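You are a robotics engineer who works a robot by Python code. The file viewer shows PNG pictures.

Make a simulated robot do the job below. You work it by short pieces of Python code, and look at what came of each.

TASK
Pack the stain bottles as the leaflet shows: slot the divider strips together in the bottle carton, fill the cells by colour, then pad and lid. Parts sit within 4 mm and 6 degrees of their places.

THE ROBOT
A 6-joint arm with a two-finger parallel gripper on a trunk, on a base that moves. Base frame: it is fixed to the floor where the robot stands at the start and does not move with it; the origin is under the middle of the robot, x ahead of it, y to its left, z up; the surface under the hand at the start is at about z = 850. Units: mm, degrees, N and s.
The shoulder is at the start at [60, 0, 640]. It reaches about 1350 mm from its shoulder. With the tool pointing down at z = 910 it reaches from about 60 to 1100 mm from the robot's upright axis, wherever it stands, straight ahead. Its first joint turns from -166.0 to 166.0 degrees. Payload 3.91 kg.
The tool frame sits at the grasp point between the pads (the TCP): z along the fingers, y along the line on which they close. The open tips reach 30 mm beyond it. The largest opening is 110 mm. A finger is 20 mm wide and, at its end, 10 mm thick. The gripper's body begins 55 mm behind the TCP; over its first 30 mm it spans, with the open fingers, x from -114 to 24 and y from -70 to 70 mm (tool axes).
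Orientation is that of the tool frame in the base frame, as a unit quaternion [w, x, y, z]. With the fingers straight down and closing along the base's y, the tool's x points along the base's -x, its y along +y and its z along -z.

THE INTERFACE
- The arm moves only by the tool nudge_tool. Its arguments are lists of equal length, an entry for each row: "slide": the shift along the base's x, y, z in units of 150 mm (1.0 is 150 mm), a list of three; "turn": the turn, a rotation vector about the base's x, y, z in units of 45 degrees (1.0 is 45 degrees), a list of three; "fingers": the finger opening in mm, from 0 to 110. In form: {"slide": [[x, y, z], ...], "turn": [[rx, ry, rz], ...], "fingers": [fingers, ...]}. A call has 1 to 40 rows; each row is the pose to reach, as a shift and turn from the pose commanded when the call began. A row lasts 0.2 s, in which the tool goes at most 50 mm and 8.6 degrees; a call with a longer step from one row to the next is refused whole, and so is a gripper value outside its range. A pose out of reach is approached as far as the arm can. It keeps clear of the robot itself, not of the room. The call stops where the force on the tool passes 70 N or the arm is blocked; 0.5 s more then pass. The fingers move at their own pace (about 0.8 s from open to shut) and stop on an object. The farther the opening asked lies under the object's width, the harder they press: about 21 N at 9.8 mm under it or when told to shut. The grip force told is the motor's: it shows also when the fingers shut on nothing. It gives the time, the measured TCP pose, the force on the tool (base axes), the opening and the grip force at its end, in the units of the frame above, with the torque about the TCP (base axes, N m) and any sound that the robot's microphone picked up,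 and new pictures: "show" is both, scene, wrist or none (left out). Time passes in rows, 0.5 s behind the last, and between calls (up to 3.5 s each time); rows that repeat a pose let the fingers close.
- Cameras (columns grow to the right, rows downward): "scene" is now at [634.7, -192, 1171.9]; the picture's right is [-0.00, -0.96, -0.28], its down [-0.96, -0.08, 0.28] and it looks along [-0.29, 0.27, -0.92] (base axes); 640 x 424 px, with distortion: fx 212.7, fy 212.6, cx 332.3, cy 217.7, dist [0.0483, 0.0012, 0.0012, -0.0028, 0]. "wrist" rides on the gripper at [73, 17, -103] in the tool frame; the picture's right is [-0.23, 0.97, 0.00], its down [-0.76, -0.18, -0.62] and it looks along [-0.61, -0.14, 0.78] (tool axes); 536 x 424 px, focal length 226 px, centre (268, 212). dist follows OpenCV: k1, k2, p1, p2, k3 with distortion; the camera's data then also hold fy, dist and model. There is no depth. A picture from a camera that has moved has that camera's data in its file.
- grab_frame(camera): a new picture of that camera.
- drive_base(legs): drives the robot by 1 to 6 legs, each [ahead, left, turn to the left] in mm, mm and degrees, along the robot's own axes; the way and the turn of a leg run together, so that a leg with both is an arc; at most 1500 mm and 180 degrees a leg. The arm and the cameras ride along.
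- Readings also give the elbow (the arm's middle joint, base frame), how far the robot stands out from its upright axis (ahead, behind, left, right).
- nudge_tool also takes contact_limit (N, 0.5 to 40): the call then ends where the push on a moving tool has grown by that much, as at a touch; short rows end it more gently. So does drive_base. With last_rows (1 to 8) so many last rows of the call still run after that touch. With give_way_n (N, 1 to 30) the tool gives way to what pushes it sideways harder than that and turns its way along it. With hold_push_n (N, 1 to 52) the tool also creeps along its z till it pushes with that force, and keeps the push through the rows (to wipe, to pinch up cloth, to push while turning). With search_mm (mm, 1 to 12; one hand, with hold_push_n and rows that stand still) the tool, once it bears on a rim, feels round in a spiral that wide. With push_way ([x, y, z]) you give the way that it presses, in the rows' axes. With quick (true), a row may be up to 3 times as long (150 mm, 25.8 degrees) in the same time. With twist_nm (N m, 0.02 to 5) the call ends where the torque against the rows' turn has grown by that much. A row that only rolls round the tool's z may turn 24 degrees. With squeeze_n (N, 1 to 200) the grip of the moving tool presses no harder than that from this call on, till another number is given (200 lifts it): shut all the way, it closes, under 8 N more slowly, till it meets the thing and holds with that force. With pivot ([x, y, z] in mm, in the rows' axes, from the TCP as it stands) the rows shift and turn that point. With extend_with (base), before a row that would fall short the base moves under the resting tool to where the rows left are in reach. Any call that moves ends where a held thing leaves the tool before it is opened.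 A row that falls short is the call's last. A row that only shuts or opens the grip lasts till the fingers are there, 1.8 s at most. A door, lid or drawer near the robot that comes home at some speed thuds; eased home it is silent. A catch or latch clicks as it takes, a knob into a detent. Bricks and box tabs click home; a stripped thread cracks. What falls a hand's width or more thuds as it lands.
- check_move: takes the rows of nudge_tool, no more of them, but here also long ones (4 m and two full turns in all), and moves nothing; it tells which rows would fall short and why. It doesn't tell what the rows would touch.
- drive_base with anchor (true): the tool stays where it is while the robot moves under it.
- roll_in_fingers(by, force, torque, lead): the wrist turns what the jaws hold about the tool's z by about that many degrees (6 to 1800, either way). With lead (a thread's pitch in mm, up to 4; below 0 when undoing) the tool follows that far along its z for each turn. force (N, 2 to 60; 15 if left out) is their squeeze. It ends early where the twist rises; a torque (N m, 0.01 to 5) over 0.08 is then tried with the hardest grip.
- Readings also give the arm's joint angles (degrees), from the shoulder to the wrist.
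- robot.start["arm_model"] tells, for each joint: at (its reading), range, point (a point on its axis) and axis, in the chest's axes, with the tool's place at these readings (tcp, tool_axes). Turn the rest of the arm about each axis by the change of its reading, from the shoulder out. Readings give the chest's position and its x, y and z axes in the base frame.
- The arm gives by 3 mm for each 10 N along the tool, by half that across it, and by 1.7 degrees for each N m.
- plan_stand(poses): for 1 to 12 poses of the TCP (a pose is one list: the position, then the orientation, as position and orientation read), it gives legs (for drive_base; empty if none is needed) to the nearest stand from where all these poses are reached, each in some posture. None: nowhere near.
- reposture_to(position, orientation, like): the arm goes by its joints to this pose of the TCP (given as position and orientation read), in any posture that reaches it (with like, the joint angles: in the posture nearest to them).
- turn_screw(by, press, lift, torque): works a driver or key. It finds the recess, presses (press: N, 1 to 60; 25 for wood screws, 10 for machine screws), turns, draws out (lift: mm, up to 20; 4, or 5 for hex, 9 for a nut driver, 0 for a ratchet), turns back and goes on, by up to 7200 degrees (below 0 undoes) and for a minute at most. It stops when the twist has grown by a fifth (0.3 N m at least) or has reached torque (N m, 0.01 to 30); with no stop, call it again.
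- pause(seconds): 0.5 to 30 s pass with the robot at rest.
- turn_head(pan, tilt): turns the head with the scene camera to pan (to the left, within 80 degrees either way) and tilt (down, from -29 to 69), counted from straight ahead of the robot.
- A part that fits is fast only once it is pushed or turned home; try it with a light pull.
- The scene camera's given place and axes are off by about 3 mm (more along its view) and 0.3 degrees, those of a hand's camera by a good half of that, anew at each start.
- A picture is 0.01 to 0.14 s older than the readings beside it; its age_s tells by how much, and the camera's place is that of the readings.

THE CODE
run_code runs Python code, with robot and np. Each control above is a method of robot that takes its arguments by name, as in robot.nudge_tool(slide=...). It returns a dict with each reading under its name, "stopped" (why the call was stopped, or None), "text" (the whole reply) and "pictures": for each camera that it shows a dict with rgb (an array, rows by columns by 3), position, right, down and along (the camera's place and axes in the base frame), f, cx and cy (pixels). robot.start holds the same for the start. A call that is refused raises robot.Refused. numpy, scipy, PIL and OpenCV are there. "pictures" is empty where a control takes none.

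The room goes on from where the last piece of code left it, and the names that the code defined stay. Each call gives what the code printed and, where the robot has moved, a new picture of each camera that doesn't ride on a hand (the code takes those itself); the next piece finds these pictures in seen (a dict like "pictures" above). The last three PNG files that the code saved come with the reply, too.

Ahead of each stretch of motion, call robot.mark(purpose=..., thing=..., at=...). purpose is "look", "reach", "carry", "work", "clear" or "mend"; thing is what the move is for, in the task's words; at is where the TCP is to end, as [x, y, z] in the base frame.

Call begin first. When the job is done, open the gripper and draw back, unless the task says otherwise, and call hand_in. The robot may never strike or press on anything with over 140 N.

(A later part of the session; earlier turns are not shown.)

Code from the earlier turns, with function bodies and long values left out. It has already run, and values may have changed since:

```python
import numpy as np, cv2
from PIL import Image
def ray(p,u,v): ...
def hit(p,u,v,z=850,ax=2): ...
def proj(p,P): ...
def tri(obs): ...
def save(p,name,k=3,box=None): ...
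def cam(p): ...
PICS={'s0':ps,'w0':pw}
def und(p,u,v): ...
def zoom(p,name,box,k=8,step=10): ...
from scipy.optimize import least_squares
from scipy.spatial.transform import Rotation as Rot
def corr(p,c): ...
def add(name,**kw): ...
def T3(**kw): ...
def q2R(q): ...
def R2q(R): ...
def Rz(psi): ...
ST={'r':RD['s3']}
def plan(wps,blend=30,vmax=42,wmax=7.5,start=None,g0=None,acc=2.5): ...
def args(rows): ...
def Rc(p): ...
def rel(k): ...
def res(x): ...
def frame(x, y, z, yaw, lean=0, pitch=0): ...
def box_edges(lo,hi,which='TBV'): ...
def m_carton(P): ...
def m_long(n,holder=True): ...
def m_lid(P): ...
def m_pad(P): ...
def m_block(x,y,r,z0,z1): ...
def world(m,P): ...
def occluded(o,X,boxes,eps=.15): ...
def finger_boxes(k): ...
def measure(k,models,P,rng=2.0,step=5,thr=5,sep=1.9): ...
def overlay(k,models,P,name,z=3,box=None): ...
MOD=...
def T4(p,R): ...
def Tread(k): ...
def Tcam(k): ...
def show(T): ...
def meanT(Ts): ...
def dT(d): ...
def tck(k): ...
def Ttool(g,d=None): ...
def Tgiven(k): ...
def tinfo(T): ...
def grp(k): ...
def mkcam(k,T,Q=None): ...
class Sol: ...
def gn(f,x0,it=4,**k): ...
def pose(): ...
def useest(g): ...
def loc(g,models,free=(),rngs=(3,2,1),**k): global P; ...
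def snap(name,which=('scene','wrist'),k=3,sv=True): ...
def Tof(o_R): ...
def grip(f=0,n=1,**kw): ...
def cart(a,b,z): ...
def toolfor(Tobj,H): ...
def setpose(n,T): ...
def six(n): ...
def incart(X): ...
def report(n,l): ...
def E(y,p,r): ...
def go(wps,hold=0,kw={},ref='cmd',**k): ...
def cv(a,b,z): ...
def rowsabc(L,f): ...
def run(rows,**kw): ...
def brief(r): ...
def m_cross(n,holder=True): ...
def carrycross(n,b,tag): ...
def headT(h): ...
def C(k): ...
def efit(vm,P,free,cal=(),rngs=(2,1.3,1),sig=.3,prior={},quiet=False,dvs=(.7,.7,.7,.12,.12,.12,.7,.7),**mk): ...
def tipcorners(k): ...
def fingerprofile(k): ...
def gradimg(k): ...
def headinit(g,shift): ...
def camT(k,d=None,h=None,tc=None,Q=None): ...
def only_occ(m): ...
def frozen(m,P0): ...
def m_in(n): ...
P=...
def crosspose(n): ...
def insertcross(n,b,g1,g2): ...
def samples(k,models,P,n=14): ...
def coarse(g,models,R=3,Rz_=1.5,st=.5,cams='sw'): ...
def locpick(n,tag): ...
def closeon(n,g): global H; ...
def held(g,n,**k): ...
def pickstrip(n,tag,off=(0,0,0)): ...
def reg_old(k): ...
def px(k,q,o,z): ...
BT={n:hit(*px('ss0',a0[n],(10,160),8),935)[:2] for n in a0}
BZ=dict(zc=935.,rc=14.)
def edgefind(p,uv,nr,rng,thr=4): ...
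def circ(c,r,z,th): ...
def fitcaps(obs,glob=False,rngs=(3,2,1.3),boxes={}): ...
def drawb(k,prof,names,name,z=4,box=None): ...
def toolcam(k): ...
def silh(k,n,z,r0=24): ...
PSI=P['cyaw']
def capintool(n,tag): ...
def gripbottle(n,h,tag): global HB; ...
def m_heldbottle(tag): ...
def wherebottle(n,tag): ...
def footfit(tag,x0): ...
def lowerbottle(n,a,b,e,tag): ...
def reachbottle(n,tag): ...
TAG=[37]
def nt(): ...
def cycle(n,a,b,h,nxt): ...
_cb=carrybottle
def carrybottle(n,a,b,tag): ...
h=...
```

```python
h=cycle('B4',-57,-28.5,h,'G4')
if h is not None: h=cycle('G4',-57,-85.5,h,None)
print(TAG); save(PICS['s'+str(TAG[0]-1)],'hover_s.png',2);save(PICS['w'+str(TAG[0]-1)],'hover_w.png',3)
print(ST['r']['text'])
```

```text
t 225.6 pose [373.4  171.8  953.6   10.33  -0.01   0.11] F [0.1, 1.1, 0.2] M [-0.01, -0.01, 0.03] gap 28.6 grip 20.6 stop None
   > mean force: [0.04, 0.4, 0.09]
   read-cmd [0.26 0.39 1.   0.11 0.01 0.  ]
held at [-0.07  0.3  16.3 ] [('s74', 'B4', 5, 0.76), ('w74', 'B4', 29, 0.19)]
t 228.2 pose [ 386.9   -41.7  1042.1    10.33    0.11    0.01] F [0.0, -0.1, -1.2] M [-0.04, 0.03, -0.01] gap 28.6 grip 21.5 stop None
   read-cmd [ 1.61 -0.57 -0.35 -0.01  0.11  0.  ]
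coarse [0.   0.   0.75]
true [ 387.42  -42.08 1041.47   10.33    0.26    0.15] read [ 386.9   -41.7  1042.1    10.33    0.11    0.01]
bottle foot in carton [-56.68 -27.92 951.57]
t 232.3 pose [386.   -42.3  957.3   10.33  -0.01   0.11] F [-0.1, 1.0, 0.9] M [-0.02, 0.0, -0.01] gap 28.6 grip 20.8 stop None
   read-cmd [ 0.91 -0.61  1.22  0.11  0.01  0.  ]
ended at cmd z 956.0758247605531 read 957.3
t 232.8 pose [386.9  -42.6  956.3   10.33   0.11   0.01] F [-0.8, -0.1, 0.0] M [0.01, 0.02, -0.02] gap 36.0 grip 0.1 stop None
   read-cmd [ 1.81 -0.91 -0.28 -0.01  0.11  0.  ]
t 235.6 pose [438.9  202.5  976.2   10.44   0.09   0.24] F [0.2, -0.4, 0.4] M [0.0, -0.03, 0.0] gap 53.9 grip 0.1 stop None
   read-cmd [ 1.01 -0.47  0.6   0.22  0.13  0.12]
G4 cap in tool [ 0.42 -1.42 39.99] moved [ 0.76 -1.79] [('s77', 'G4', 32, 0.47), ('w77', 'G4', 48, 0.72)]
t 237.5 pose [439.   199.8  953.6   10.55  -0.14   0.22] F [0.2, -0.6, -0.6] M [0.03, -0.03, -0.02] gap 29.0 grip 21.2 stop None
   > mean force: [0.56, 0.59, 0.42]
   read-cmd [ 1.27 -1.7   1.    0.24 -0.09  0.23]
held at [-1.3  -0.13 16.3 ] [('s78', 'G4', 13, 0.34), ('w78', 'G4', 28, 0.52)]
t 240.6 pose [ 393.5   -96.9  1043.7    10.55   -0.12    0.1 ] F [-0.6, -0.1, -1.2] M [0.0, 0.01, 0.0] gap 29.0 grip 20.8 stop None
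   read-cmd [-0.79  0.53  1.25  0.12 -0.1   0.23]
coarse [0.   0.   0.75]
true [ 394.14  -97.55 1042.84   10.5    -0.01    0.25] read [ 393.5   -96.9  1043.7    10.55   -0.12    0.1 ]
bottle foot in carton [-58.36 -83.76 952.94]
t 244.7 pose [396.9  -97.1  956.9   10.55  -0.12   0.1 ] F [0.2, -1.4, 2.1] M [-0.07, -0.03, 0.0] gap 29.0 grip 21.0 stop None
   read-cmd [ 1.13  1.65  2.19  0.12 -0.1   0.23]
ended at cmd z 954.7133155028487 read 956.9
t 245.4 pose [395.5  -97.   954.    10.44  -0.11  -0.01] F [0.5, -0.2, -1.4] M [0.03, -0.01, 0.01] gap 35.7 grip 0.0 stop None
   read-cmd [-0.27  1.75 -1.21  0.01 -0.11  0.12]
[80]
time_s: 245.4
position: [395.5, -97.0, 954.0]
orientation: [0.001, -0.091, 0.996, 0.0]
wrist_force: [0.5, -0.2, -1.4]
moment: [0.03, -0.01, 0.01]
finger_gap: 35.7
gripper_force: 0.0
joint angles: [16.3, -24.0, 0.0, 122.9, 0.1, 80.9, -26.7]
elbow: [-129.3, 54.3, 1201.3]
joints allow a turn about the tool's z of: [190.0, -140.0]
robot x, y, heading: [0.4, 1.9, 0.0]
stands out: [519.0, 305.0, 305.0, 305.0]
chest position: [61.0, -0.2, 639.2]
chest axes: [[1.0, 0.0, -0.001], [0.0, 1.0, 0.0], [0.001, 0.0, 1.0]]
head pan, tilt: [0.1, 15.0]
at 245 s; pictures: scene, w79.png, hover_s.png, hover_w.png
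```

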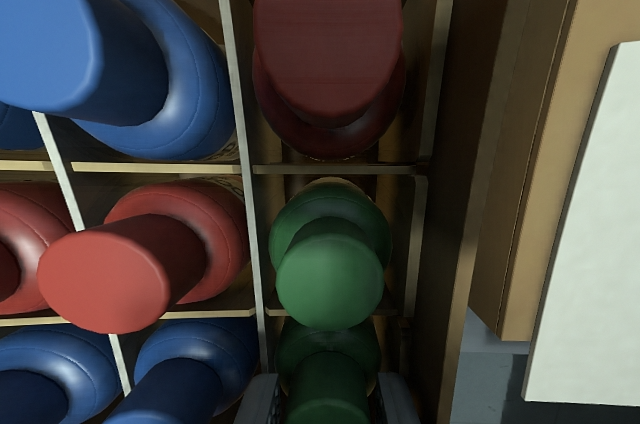

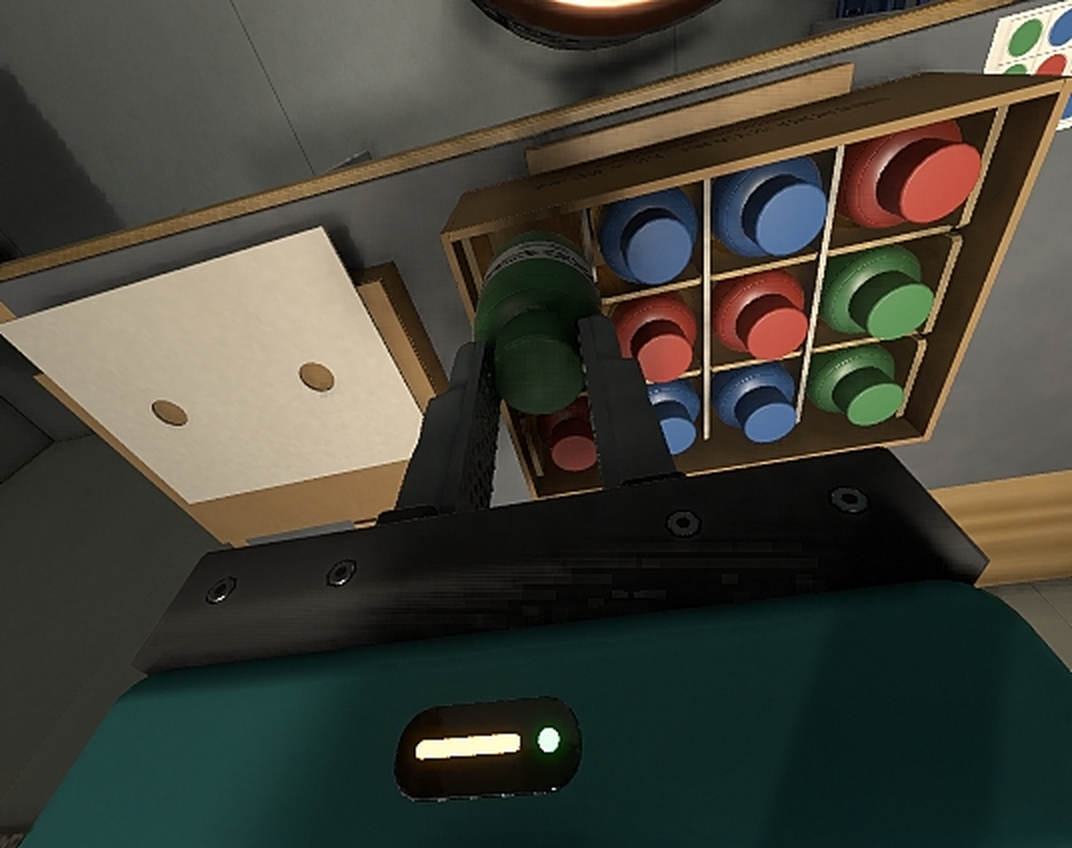

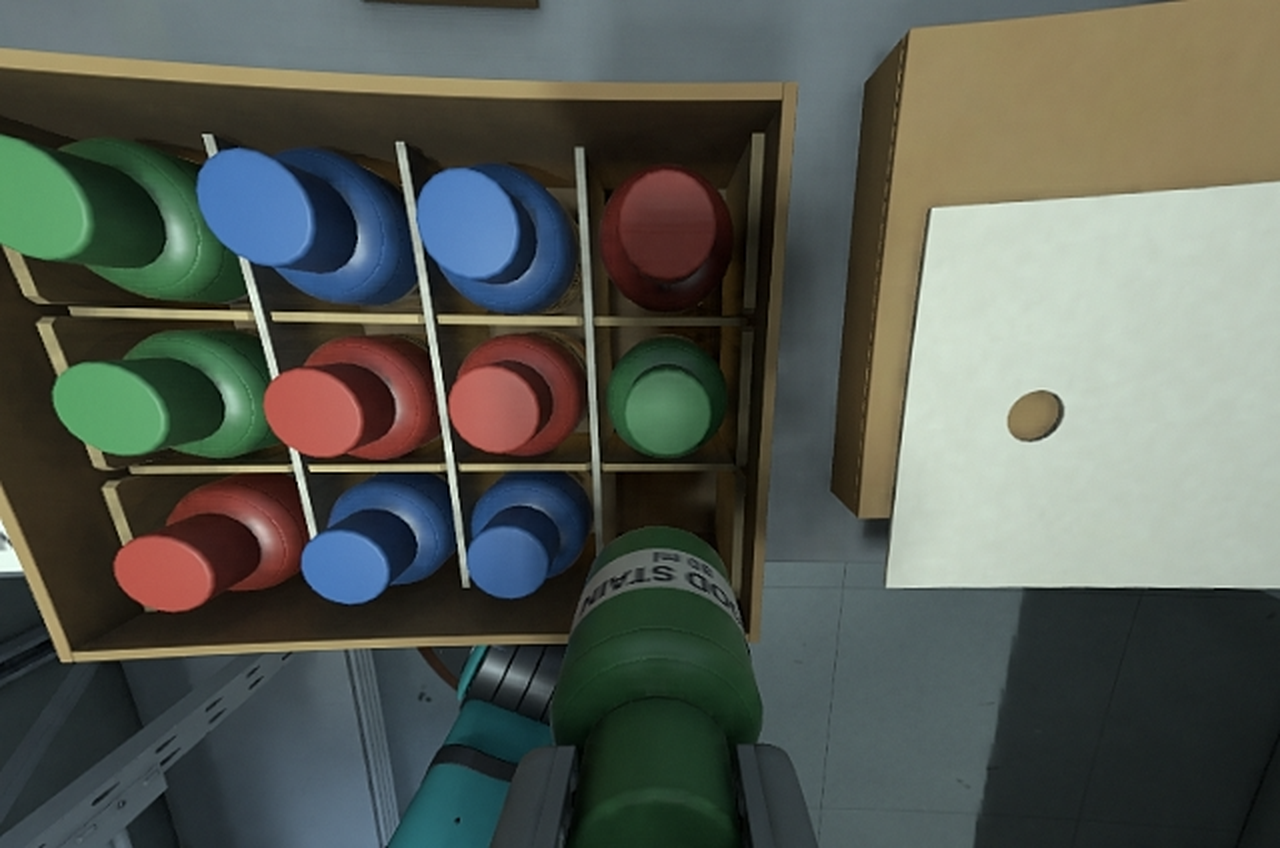

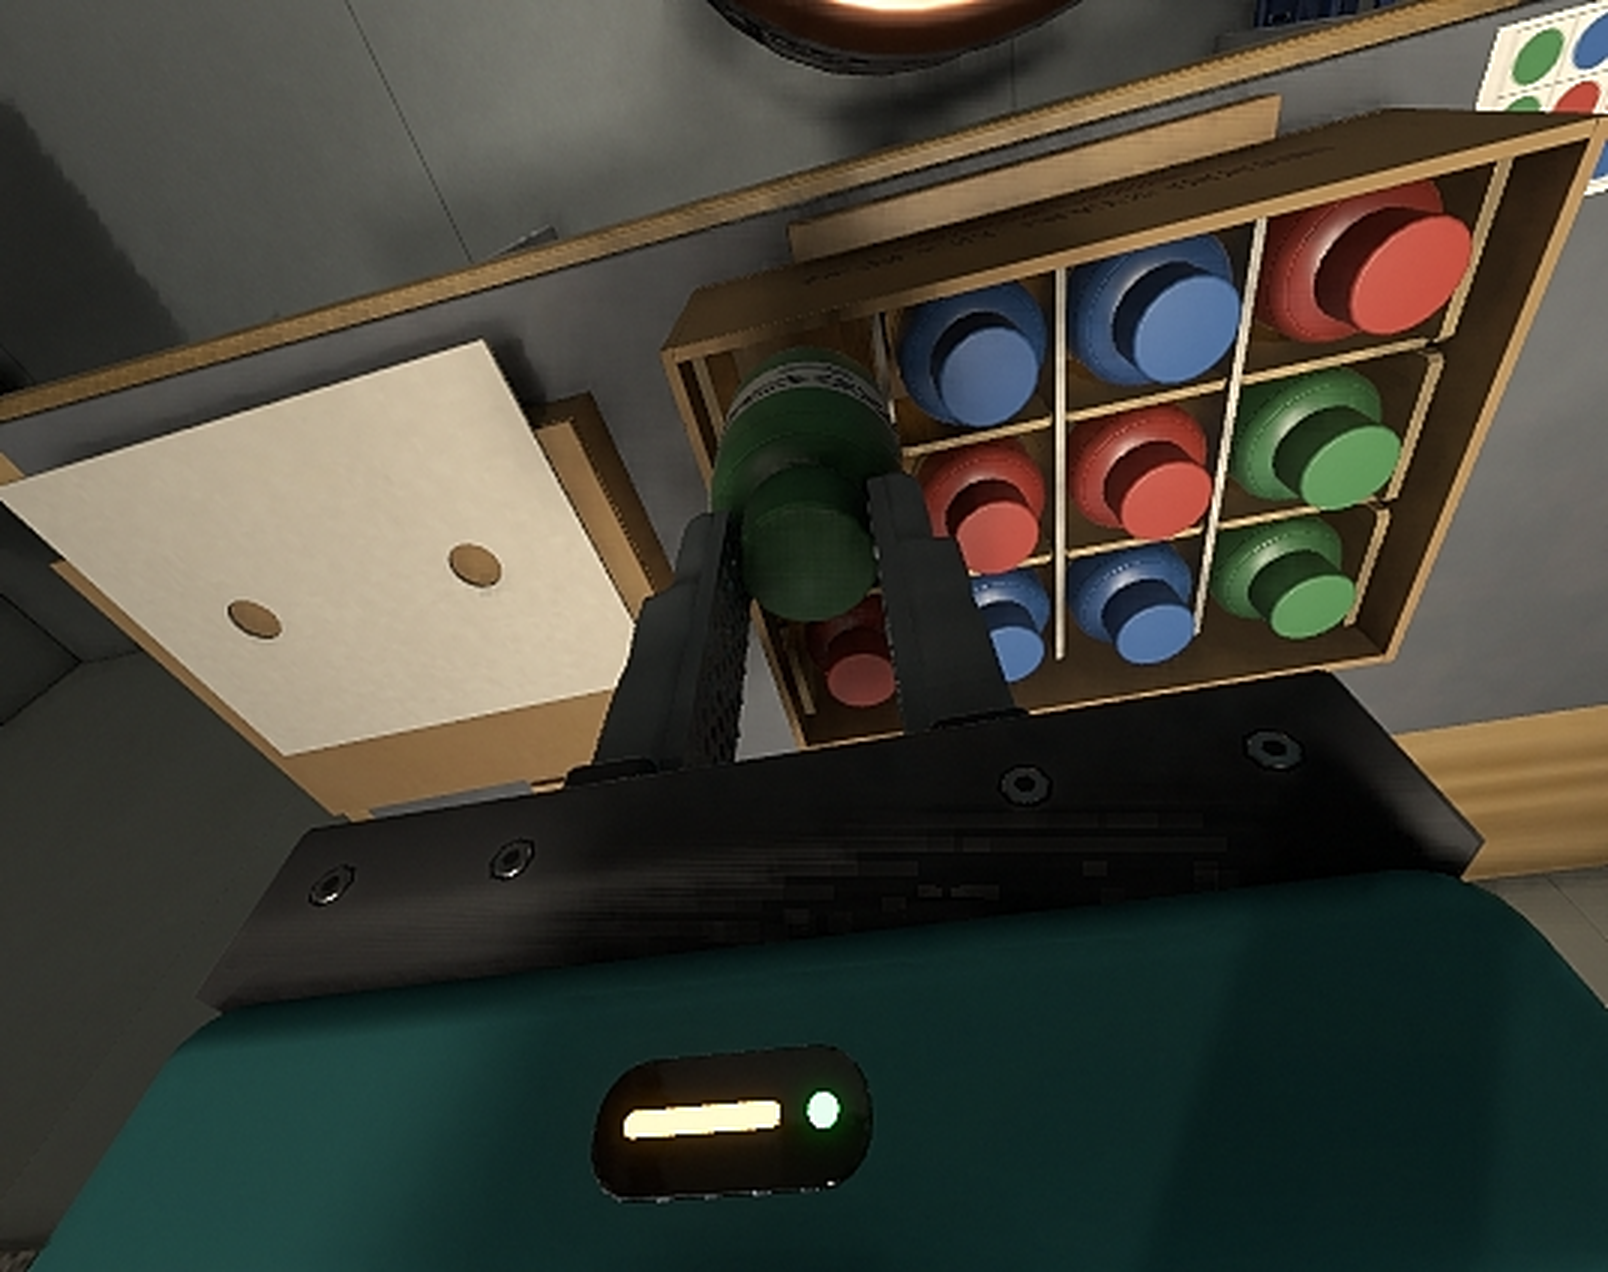

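```python
t=str(TAG[0]-1)
for nm,k,u,v,z,zz in[('mat edge','w'+t,300,331,3,P['zm']),('mat edge','w'+t,1000,132,3,P['zm']),('table edge','w'+t,300,308,3,850),('table edge','w'+t,1000,106,3,850),('mat edge s','s'+t,820,562,2,P['zm']),('mat s34','s34',790,736,2,P['zm'])]:
    print(nm,incart(hit(C(k),u/z-.5,v/z-.5,zz)))
print('lid',incart([P['lx'],P['ly'],0]),'pad',incart([P['px'],P['py'],0]))
# caps in the carton
cells={'R4':(57,-85.5),'G1':(57,85.5),'B1':(57,28.5),'B2':(57,-28.5),'G2':(0,85.5),'R1':(0,28.5),'R2':(0,-28.5),'G3':(0,-85.5),'R3':(-57,85.5),'B3':(-57,28.5),'B4':(-57,-28.5)}
for n,(a,b) in cells.items():BT[n]=cart(a,b,0)[:2]
BZ['zc']=940.3
ob=[('s'+t,n) for n in cells]+[('w'+t,n) for n in['G1','B1','G2','R1','R3','B3']]+[('s71',n) for n in['R4','G1','B1','B2','G2','R1','R2','G3','R3']]
q=fitcaps(ob,True,(4,2.5,1.5));print(BZ,[x[3] for x in q])
for n,(a,b) in cells.items():print(n,incart([*BT[n],0])[:2]-[a,b])
# floor map
xs=np.arange(900,-1500,-4.);ys=np.arange(1500,-1500,-4.);G=np.stack(list(np.meshgrid(xs,ys,indexing='ij'))+[np.zeros((len(xs),len(ys)))],-1)
ims=[]
for k in['s2','s9']:
    p=C(k);uv=proj(p,G).astype(np.float32);im=cv2.remap(p['rgb'],uv[...,0],uv[...,1],cv2.INTER_LINEAR);im[((G-p['position'])@p['along'])<100]=0;im=np.clip(im*1.5,0,255).astype(np.uint8)
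    for c,col in[((0,0),(255,0,0)),((-300,0),(255,255,0))]:cv2.circle(im,(int((1500-c[1])/4),int((900-c[0])/4)),76,col,1)
    ims.append(im)
Image.fromarray(np.hstack(ims)).save('floor.png')
zoom(PICS['s23'],'z1.png',(470,0,640,200),6);zoom(PICS['s6'],'z2.png',(360,0,480,60),10)
```

```text
mat edge [-108.66 -277.03  862.65]
mat edge [-110.32   -4.48  862.65]
table edge [-115.11 -280.42  850.  ]
table edge [-116.56   -1.32  850.  ]
mat edge s [-103.89 -173.26  862.65]
mat s34 [-104.34 -164.74  862.65]
lid [  34.98 -296.6     0.  ] pad [ -10.09 -297.78    0.  ]
{'zc': np.float64(940.1323499078148), 'rc': np.float64(14.524160012425753)} [0.41, 0.72, 0.32, 0.28, 0.29, 0.28, 0.24, 0.37, 0.24, 0.22, 0.14, 0.12, 0.11, 0.16, 0.17, 0.18, 0.17, 0.37, 0.16, 0.49, 0.27, 0.22, 0.49, 0.31, 0.27, 0.21]
R4 [-1.61 -0.59]
G1 [0.11 1.44]
B1 [0.38 1.45]
B2 [-1.98  0.9 ]
G2 [-0.69  0.38]
R1 [-1.72 -0.29]
R2 [-0.34 -0.33]
G3 [-1.35 -0.71]
R3 [-1.6   1.62]
B3 [-0.83  0.1 ]
B4 [0.01 0.41]
at 245 s; pictures: floor.png, z1.png, z2.png
```

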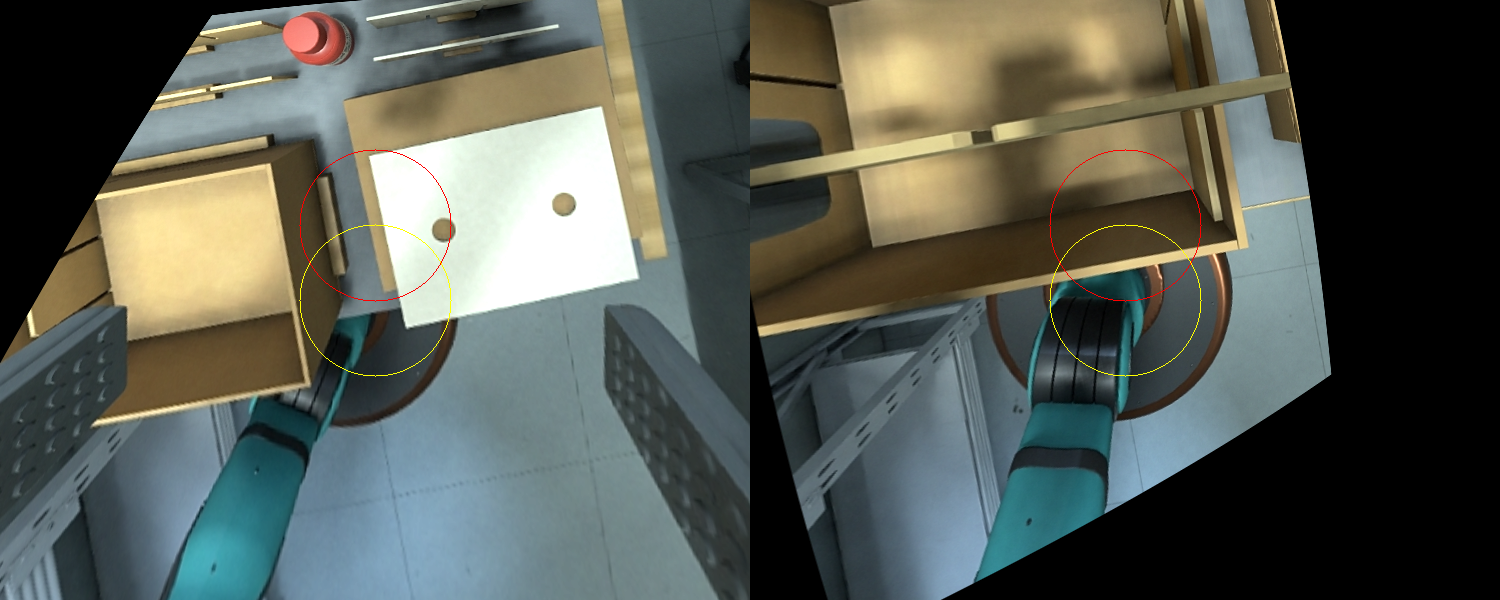

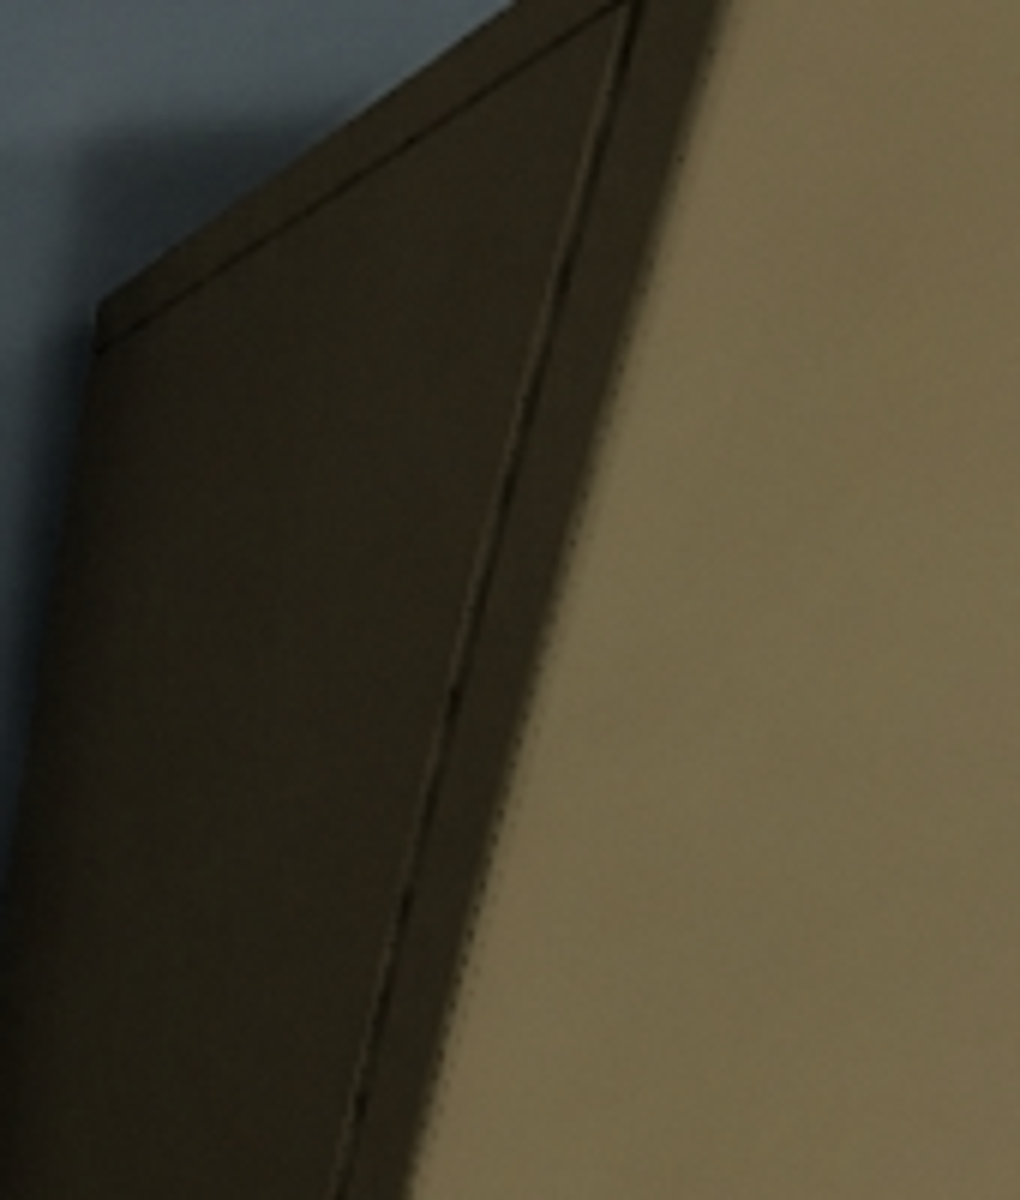

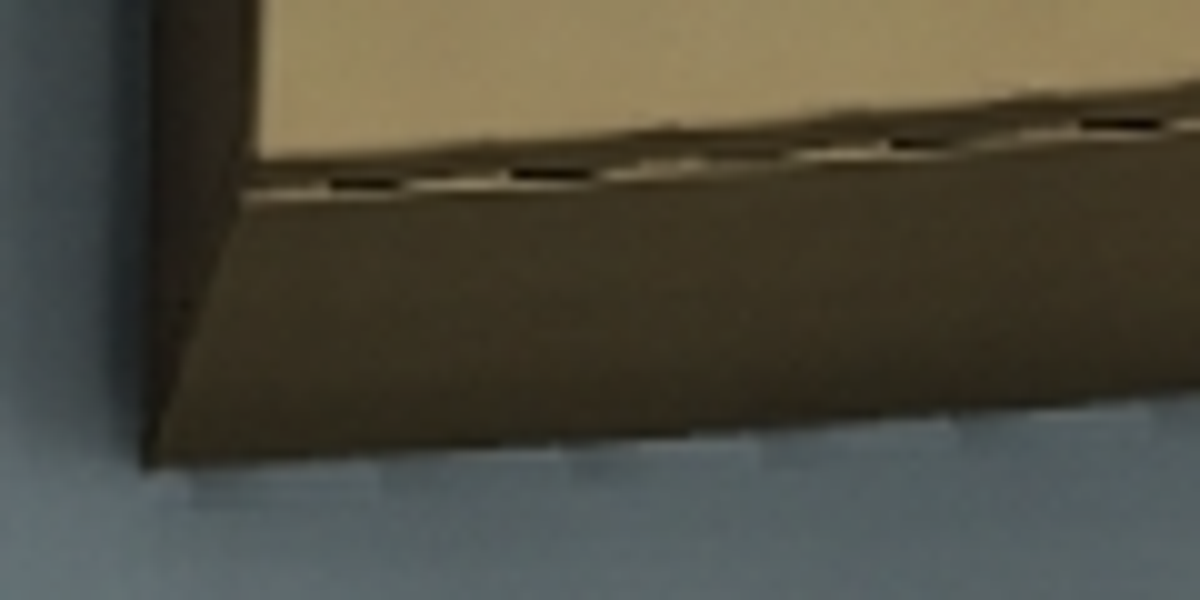

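```python
(o,R),_,_=m_lid(P)
def onlid(k,u,v,ax,val):
    oo,d=ray(C(k),u,v);a=(oo-o)@R;d=d@R;return a+d*(val-a[ax])/d[ax]
for nm,u,v in[('corner',100,302),('seam',97,352),('corner2',400,82),('seam2',400,147),('topedge',570,550),('topseam',482,550),('topedge2',455,1000),('topseam2',385,1000)]:
    print(nm,onlid('s23',470+u/6-.5,v/6-.5,0,P['lW']/2))
AM=robot.start['arm_model'];JI=[0,1,3,4,5,6]
def fk(q,chest=np.array([61.2,0,638.8]),full=False):
    T=np.eye(4);pts=[]
    for j,qq in zip(JI,q):
        pts.append((T@np.r_[AM['point'][j],1])[:3]+chest)
        ax=np.array(AM['axis'][j]);pt=np.array(AM['point'][j]);Rj=Rot.from_rotvec(ax/np.linalg.norm(ax)*(qq-AM['at'][j]),degrees=True).as_matrix();T=T@T4(pt-Rj@pt,Rj)
    T=T@T4(AM['tcp'],np.array(AM['tool_axes']).T);T[:3,3]+=chest
    return (T,pts) if full else T
def ik(T,q0,chest):
    s=least_squares(lambda q:np.r_[(fk(q,chest)-T)[:3,3],300*Rot.from_matrix(fk(q,chest)[:3,:3]@T[:3,:3].T).as_rotvec(),1e-3*(q-q0)],q0);return s.x,s.cost
qn=np.array(ST['r']['joint angles'])[JI];print(tinfo(fk(qn)),ST['r']['position'])
def Rside(pitch=0,yaw=None):
    y=P['cyaw'] if yaw is None else yaw
    return Rot.from_euler('ZY',[y,pitch],degrees=True)*Rot.from_matrix(np.array([[0,1,0],[0,0,1],[1,0,0.]]).T)
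print(Rside().as_matrix())
for base in[(-280,-100),(-330,-100),(-300,0),(-350,-200)]:
    ch=np.array([61.2+base[0],base[1],638.8]);print('base',base)
    keys=[(cart(69,-297,1000)+[*base,0],Rz(PSI)),(cart(-240,-298,960),Rside(25)),(cart(-225,-298,898),Rside()),(cart(-178,-298,898),Rside()),(cart(-178,-298,975),Rside()),(cart(-125,0,970),Rside()),(cart(-120,0,946),Rside(2)),(cart(-112,0,935),Rside(15)),(cart(-150,-298,879),Rside(2))]
    q,_=ik(T4(keys[0][0],keys[0][1].as_matrix()),qn,ch);prev=keys[0]
    for kf in keys[1:]:
        mn=999;mx=0
        for s_ in np.linspace(0,1,9)[1:]:
            Rr=Rot.from_rotvec((kf[1]*prev[1].inv()).as_rotvec()*s_)*prev[1];q1,c=ik(T4(prev[0]+(kf[0]-prev[0])*s_,Rr.as_matrix()),q,ch);mx=max(mx,np.abs(q1-q).max());q=q1;mn=min(mn,abs(q[4]))
        prev=kf;print('  ',q.round(0),'min j6',round(mn),'maxstep',round(mx))
```

```text
corner [  92.25 -124.82  -33.42]
seam [  92.25 -122.03  -32.9 ]
corner2 [  92.25 -124.93  -14.  ]
seam2 [  92.25 -122.08  -13.13]
topedge [  92.25 -101.75    0.14]
topseam [  92.25 -102.9    -3.76]
topedge2 [ 92.25 -83.42   0.19]
topseam2 [ 92.25 -83.36  -3.21]
[394.54 -97.23 956.76  10.38  -0.36  -0.07] [395.5, -97.0, 954.0]
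[[-0.18  0.    0.98]
 [ 0.98  0.    0.18]
 [ 0.    1.    0.  ]]
base (-280, -100)
   [ 43. -16. 129.  77.  48. -10.] min j6 48 maxstep 11
   [ 44.  -8. 140. 116.  64. -49.] min j6 49 maxstep 6
   [ 38.  -5. 138. 121.  61. -51.] min j6 61 maxstep 1
   [ 38. -10. 133. 115.  56. -40.] min j6 56 maxstep 1
   [ -6. -20. 141. 172.  31. -83.] min j6 31 maxstep 12
   [ -6. -18. 142. 172.  32. -83.] min j6 31 maxstep 0
   [ -6. -18. 138. 165.  15. -76.] min j6 15 maxstep 2
   [ 36.  -2. 136. 122.  58. -53.] min j6 20 maxstep 15
base (-330, -100)
   [ 39. -12. 126.  78.  44. -10.] min j6 44 maxstep 12
   [ 39.  -4. 137. 120.  61. -50.] min j6 45 maxstep 6
   [ 35.  -1. 134. 124.  59. -52.] min j6 59 maxstep 1
   [ 35.  -6. 129. 119.  54. -43.] min j6 54 maxstep 1
   [ -5. -14. 137. 171.  33. -82.] min j6 33 maxstep 10
   [ -5. -13. 138. 171.  33. -83.] min j6 33 maxstep 0
   [ -6. -13. 134. 163.  16. -75.] min j6 16 maxstep 2
   [ 32.   2. 132. 125.  56. -54.] min j6 21 maxstep 12
base (-300, 0)
   [ 50.  -7. 122.  76.  54. -13.] min j6 54 maxstep 11
   [ 51.   0. 132. 111.  69. -46.] min j6 55 maxstep 5
   [ 46.   3. 129. 114.  66. -47.] min j6 66 maxstep 1
   [ 46.  -2. 125. 110.  62. -38.] min j6 62 maxstep 1
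   [ 10. -17. 139. 145.  37. -61.] min j6 37 maxstep 8
   [ 10. -15. 140. 145.  37. -62.] min j6 37 maxstep 0
   [  9. -16. 136. 126.  23. -43.] min j6 23 maxstep 3
   [ 43.   5. 128. 115.  63. -49.] min j6 29 maxstep 6
base (-350, -200)
   [ 26. -16. 129.  80.  33.  -5.] min j6 33 maxstep 14
   [ 26.  -8. 140. 133.  53. -57.] min j6 33 maxstep 9
   [ 22.  -4. 137. 137.  52. -60.] min j6 52 maxstep 1
   [ 22.  -9. 132. 130.  45. -50.] min j6 45 maxstep 1
   [ -19.  -10.  133.  195.   34. -102.] min j6 33 maxstep 10
   [ -18.   -8.  134.  195.   34. -102.] min j6 34 maxstep 0
   [ -18.   -9.  130.  206.   18. -113.] min j6 18 maxstep 2
   [ 20.  -1. 135. 138.  50. -61.] min j6 20 maxstep 17
at 245 s; pictures: none, as the robot has not moved
```

```python
p,R=ST['cmd'];q=cart(148,-296.6,942)
robot.mark(purpose='reach',thing='lid',at=list(cart(148,-296.6,914.5)))
go([(np.r_[p[:2],978],None,35.5),(np.r_[p[:2],1004],None,35.5),(np.r_[q[:2],985],Rz(PSI),104),(q,None,104)],blend=[3,20,35],vmax=42,hold=1,acc=3.2)
snap('81',k=2)
ms=dict(lid=MOD['lid'],pad=MOD['pad'],carton=MOD['carton']);coarse('81',ms);loc('81',ms,rngs=(2,1.2));print(incart(Ttool('81')[:3,3]))
```

```text
t 249.0 pose [ 637.3  -269.5   940.6    10.33   -0.12    0.1 ] F [-0.4, 0.0, -0.4] M [0.02, -0.02, -0.02] gap 103.8 grip 0.1 stop None
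   read-cmd [ 0.77 -0.1  -1.4   0.12 -0.1   0.  ]
coarse [-1. -1.  0.]

s81 [0. 0.] {'lid': (173, 0.52), 'carton': (10, 0.57)}
w81 [-1.37 -0.84  0.1  -0.01  0.16 -0.03] {'lid': (111, 0.31), 'pad': (73, 0.23)}
true [ 638.8  -270.08  940.5    10.35    0.04    0.12] read [ 637.3  -269.5   940.6    10.33   -0.12    0.1 ]
[ 150.11 -297.67  940.5 ]
at 249 s; pictures: scene, s81.png, w81.png
```

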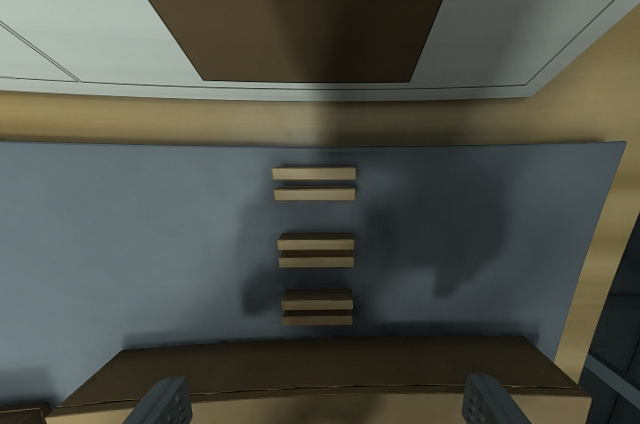

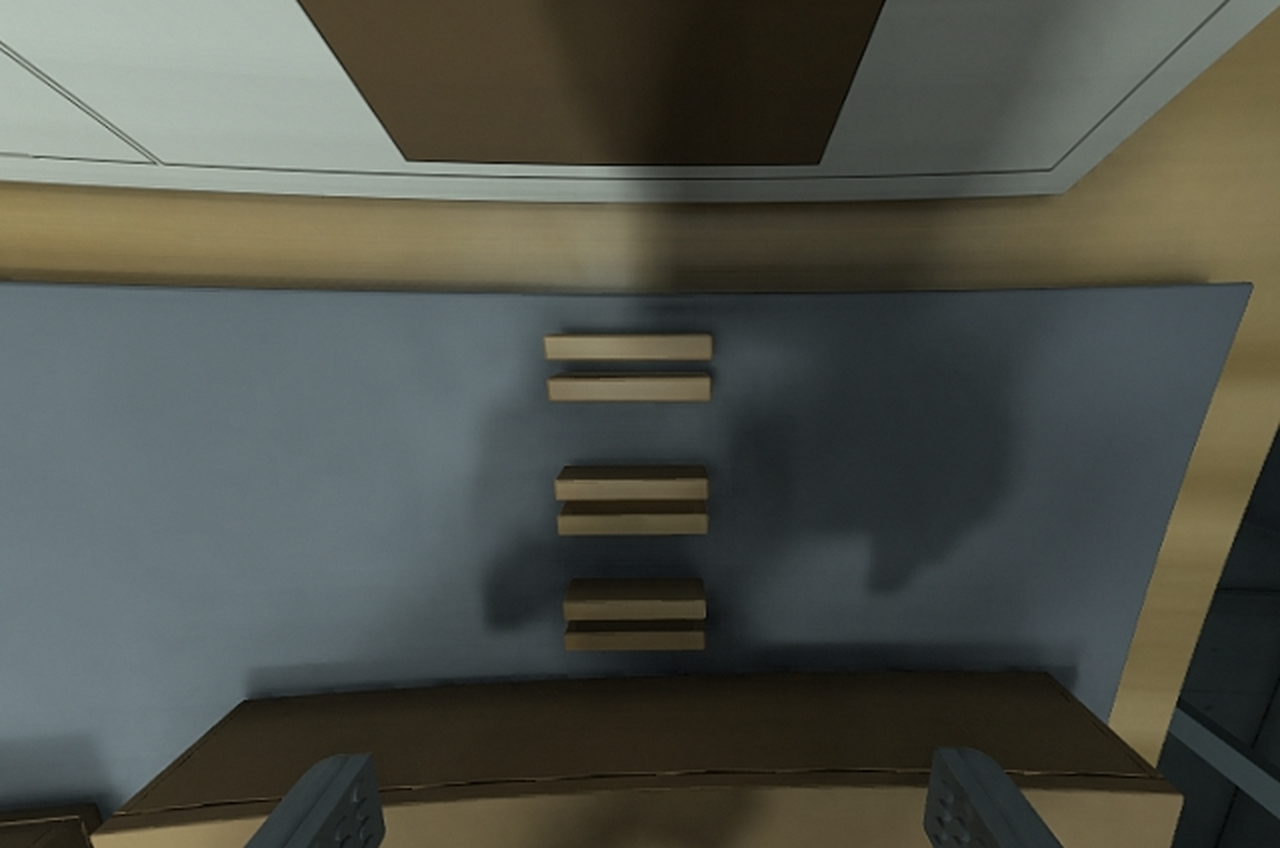

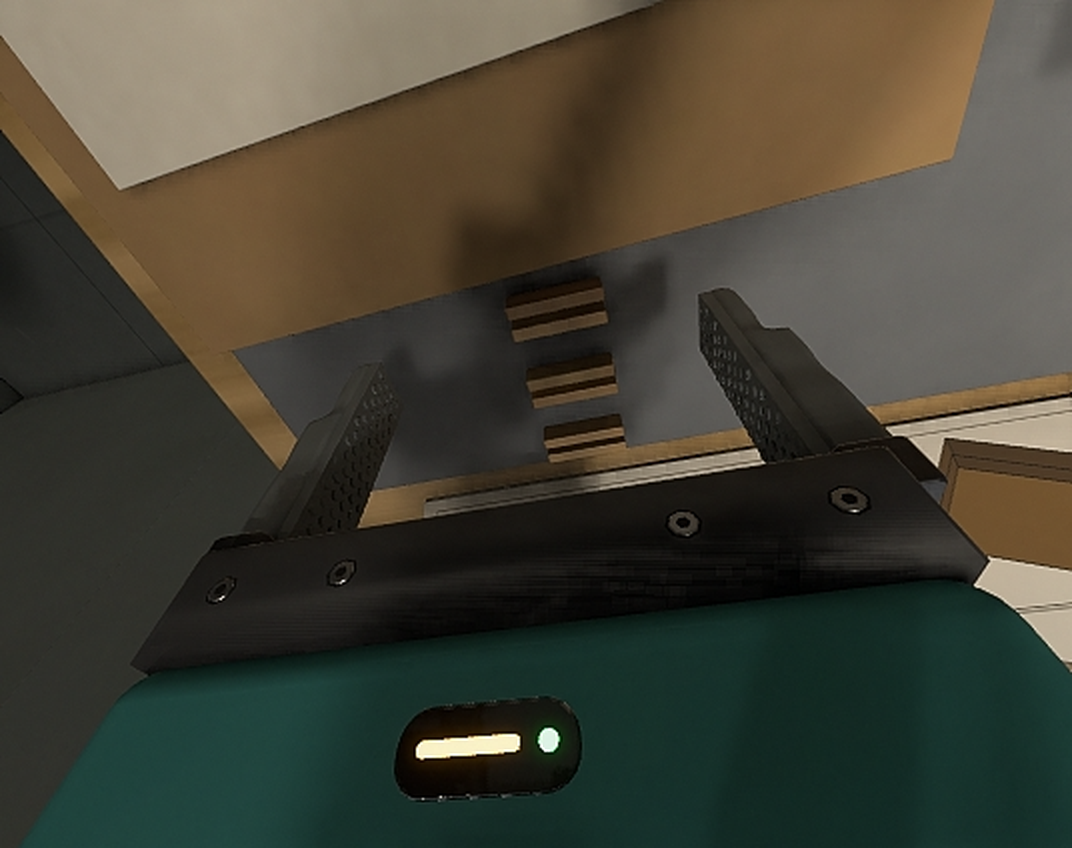

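```python
robot.mark(purpose='work',thing='lid',at=list(cart(66.3,-296.6,914.5)))
L=[(0,0,-8),(-1,0,-19),(-4,0,-25),(-9,.3,-26),(-15,.6,-26),(-24,1,-26),(-36,1,-26),(-48,1,-26),(-60,1,-26),(-71,1,-26),(-79,1,-26),(-83,1,-26),(-83.8,1,-26)]
r=run(rowsabc(L,104))
snap('82',k=2)
old={k:P[k] for k in['lx','ly','lyaw','px','py','pyaw']}
c=cart(-35.7,-296.6,0);P.update(lx=c[0],ly=c[1],lyaw=P['cyaw']);c=cart(-80.8,-296.4,0);P.update(px=c[0],py=c[1],pyaw=P['cyaw']-.1)
overlay('s82',ms,P,'s82.png',2);overlay('w82',ms,P,'w82.png',2)
```

```text
t 251.9 pose [ 554.4  -283.8   916.4    10.33   -0.12    0.1 ] F [1.5, 0.2, -0.2] M [0.02, 0.0, -0.04] gap 103.8 grip 0.1 stop None
   read-cmd [ 0.49 -0.36  0.4   0.12 -0.1   0.  ]
at 252 s; pictures: scene, s82.png, w82.png
```

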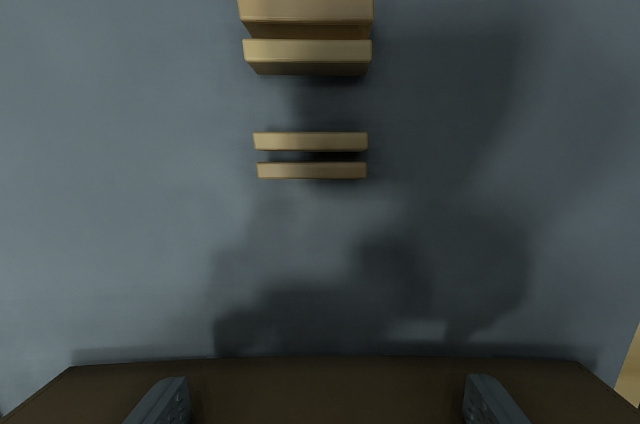

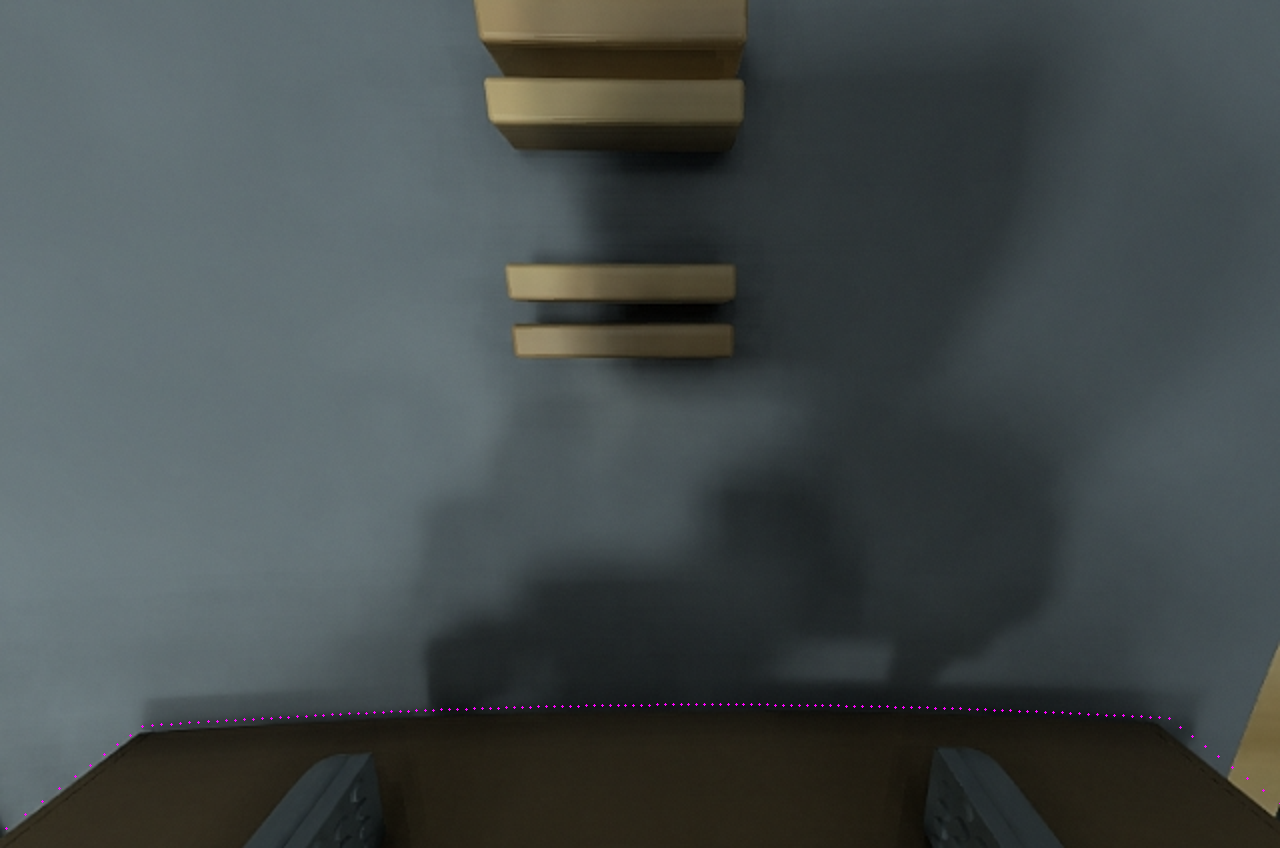

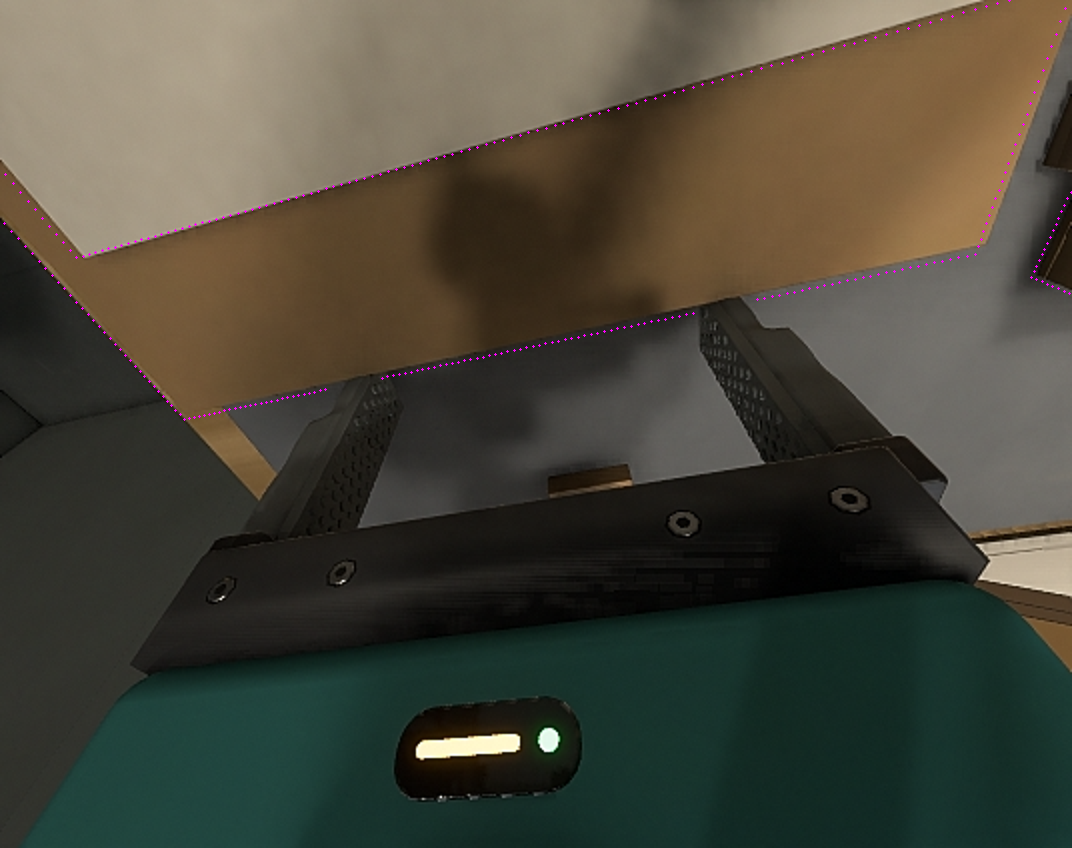

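```python
p,R=ST['cmd']
robot.mark(purpose='clear',thing='lid',at=list(p+cv(4,0,86)))
go([(p+cv(4,0,4),None,104),(p+cv(4,0,25),None,104),(p+cv(0,0,86),None,40)],blend=[3,8],vmax=36,acc=2.5)
snap('83',k=2)
ms=dict(lid=MOD['lid'],pad=MOD['pad'],carton=MOD['carton'])
loc('83',ms,free=['lx','ly','lyaw','px','py','pyaw'],rngs=(4,2.5,1.5,1));print('lid',incart([P['lx'],P['ly'],0]),'pad',incart([P['px'],P['py'],0]))
robot.mark(purpose='reach',thing='pad',at=list(cart(-178,-296,897.7)))
r0=ST['r'];r=robot.drive_base(legs=[[-300,0,0]]);ST['r']=r;print(r['text'])
```

```text
t 253.6 pose [ 554.4  -283.9  1004.     10.44    0.09    0.24] F [0.3, -0.2, 0.7] M [0.01, 0.01, -0.02] gap 39.7 grip 0.1 stop None
   read-cmd [ 0.49 -0.46  2.    0.22  0.13  0.12]
lx 454.12(0.22), ly -302.26(0.09), lyaw 10.43(0.07), px 411.65(0.23), py -310.48(0.13), pyaw 10.73(0.07)
s83 [0. 0.] {'lid': (152, 0.22), 'pad': (80, 0.11), 'carton': (50, 0.29)}
w83 [-1.17 -0.11  1.44  0.02 -0.01  0.05] {'lid': (105, 0.24), 'pad': (79, 0.07), 'carton': (44, 0.13)}
true [ 555.56 -283.79 1002.55   10.4     0.09    0.22] read [ 554.4  -283.9  1004.     10.44    0.09    0.24]
lid [ -37.34 -296.24    0.  ] pad [ -80.59 -296.72    0.  ]
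time_s: 255.7
position: [254.9, -283.8, 1001.2]
orientation: [-0.001, -0.09, 0.996, 0.002]
wrist_force: [-0.3, -0.5, 0.3]
moment: [-0.02, -0.01, 0.0]
finger_gap: 39.7
gripper_force: 0.1
joint angles: [29.9, -2.6, 0.0, 100.1, 0.1, 82.6, -40.3]
elbow: [-223.9, -9.2, 1236.6]
robot x, y, heading: [-298.8, -0.8, -0.2]
stands out: [679.0, 305.0, 305.0, 345.0]
chest position: [-239.0, -0.4, 639.4]
chest axes: [[1.0, -0.0014, -0.003], [0.0014, 1.0, 0.001], [0.003, -0.001, 1.0]]
head pan, tilt: [0.1, 15.0]
at 256 s; pictures: scene, s83.png, w83.png
```

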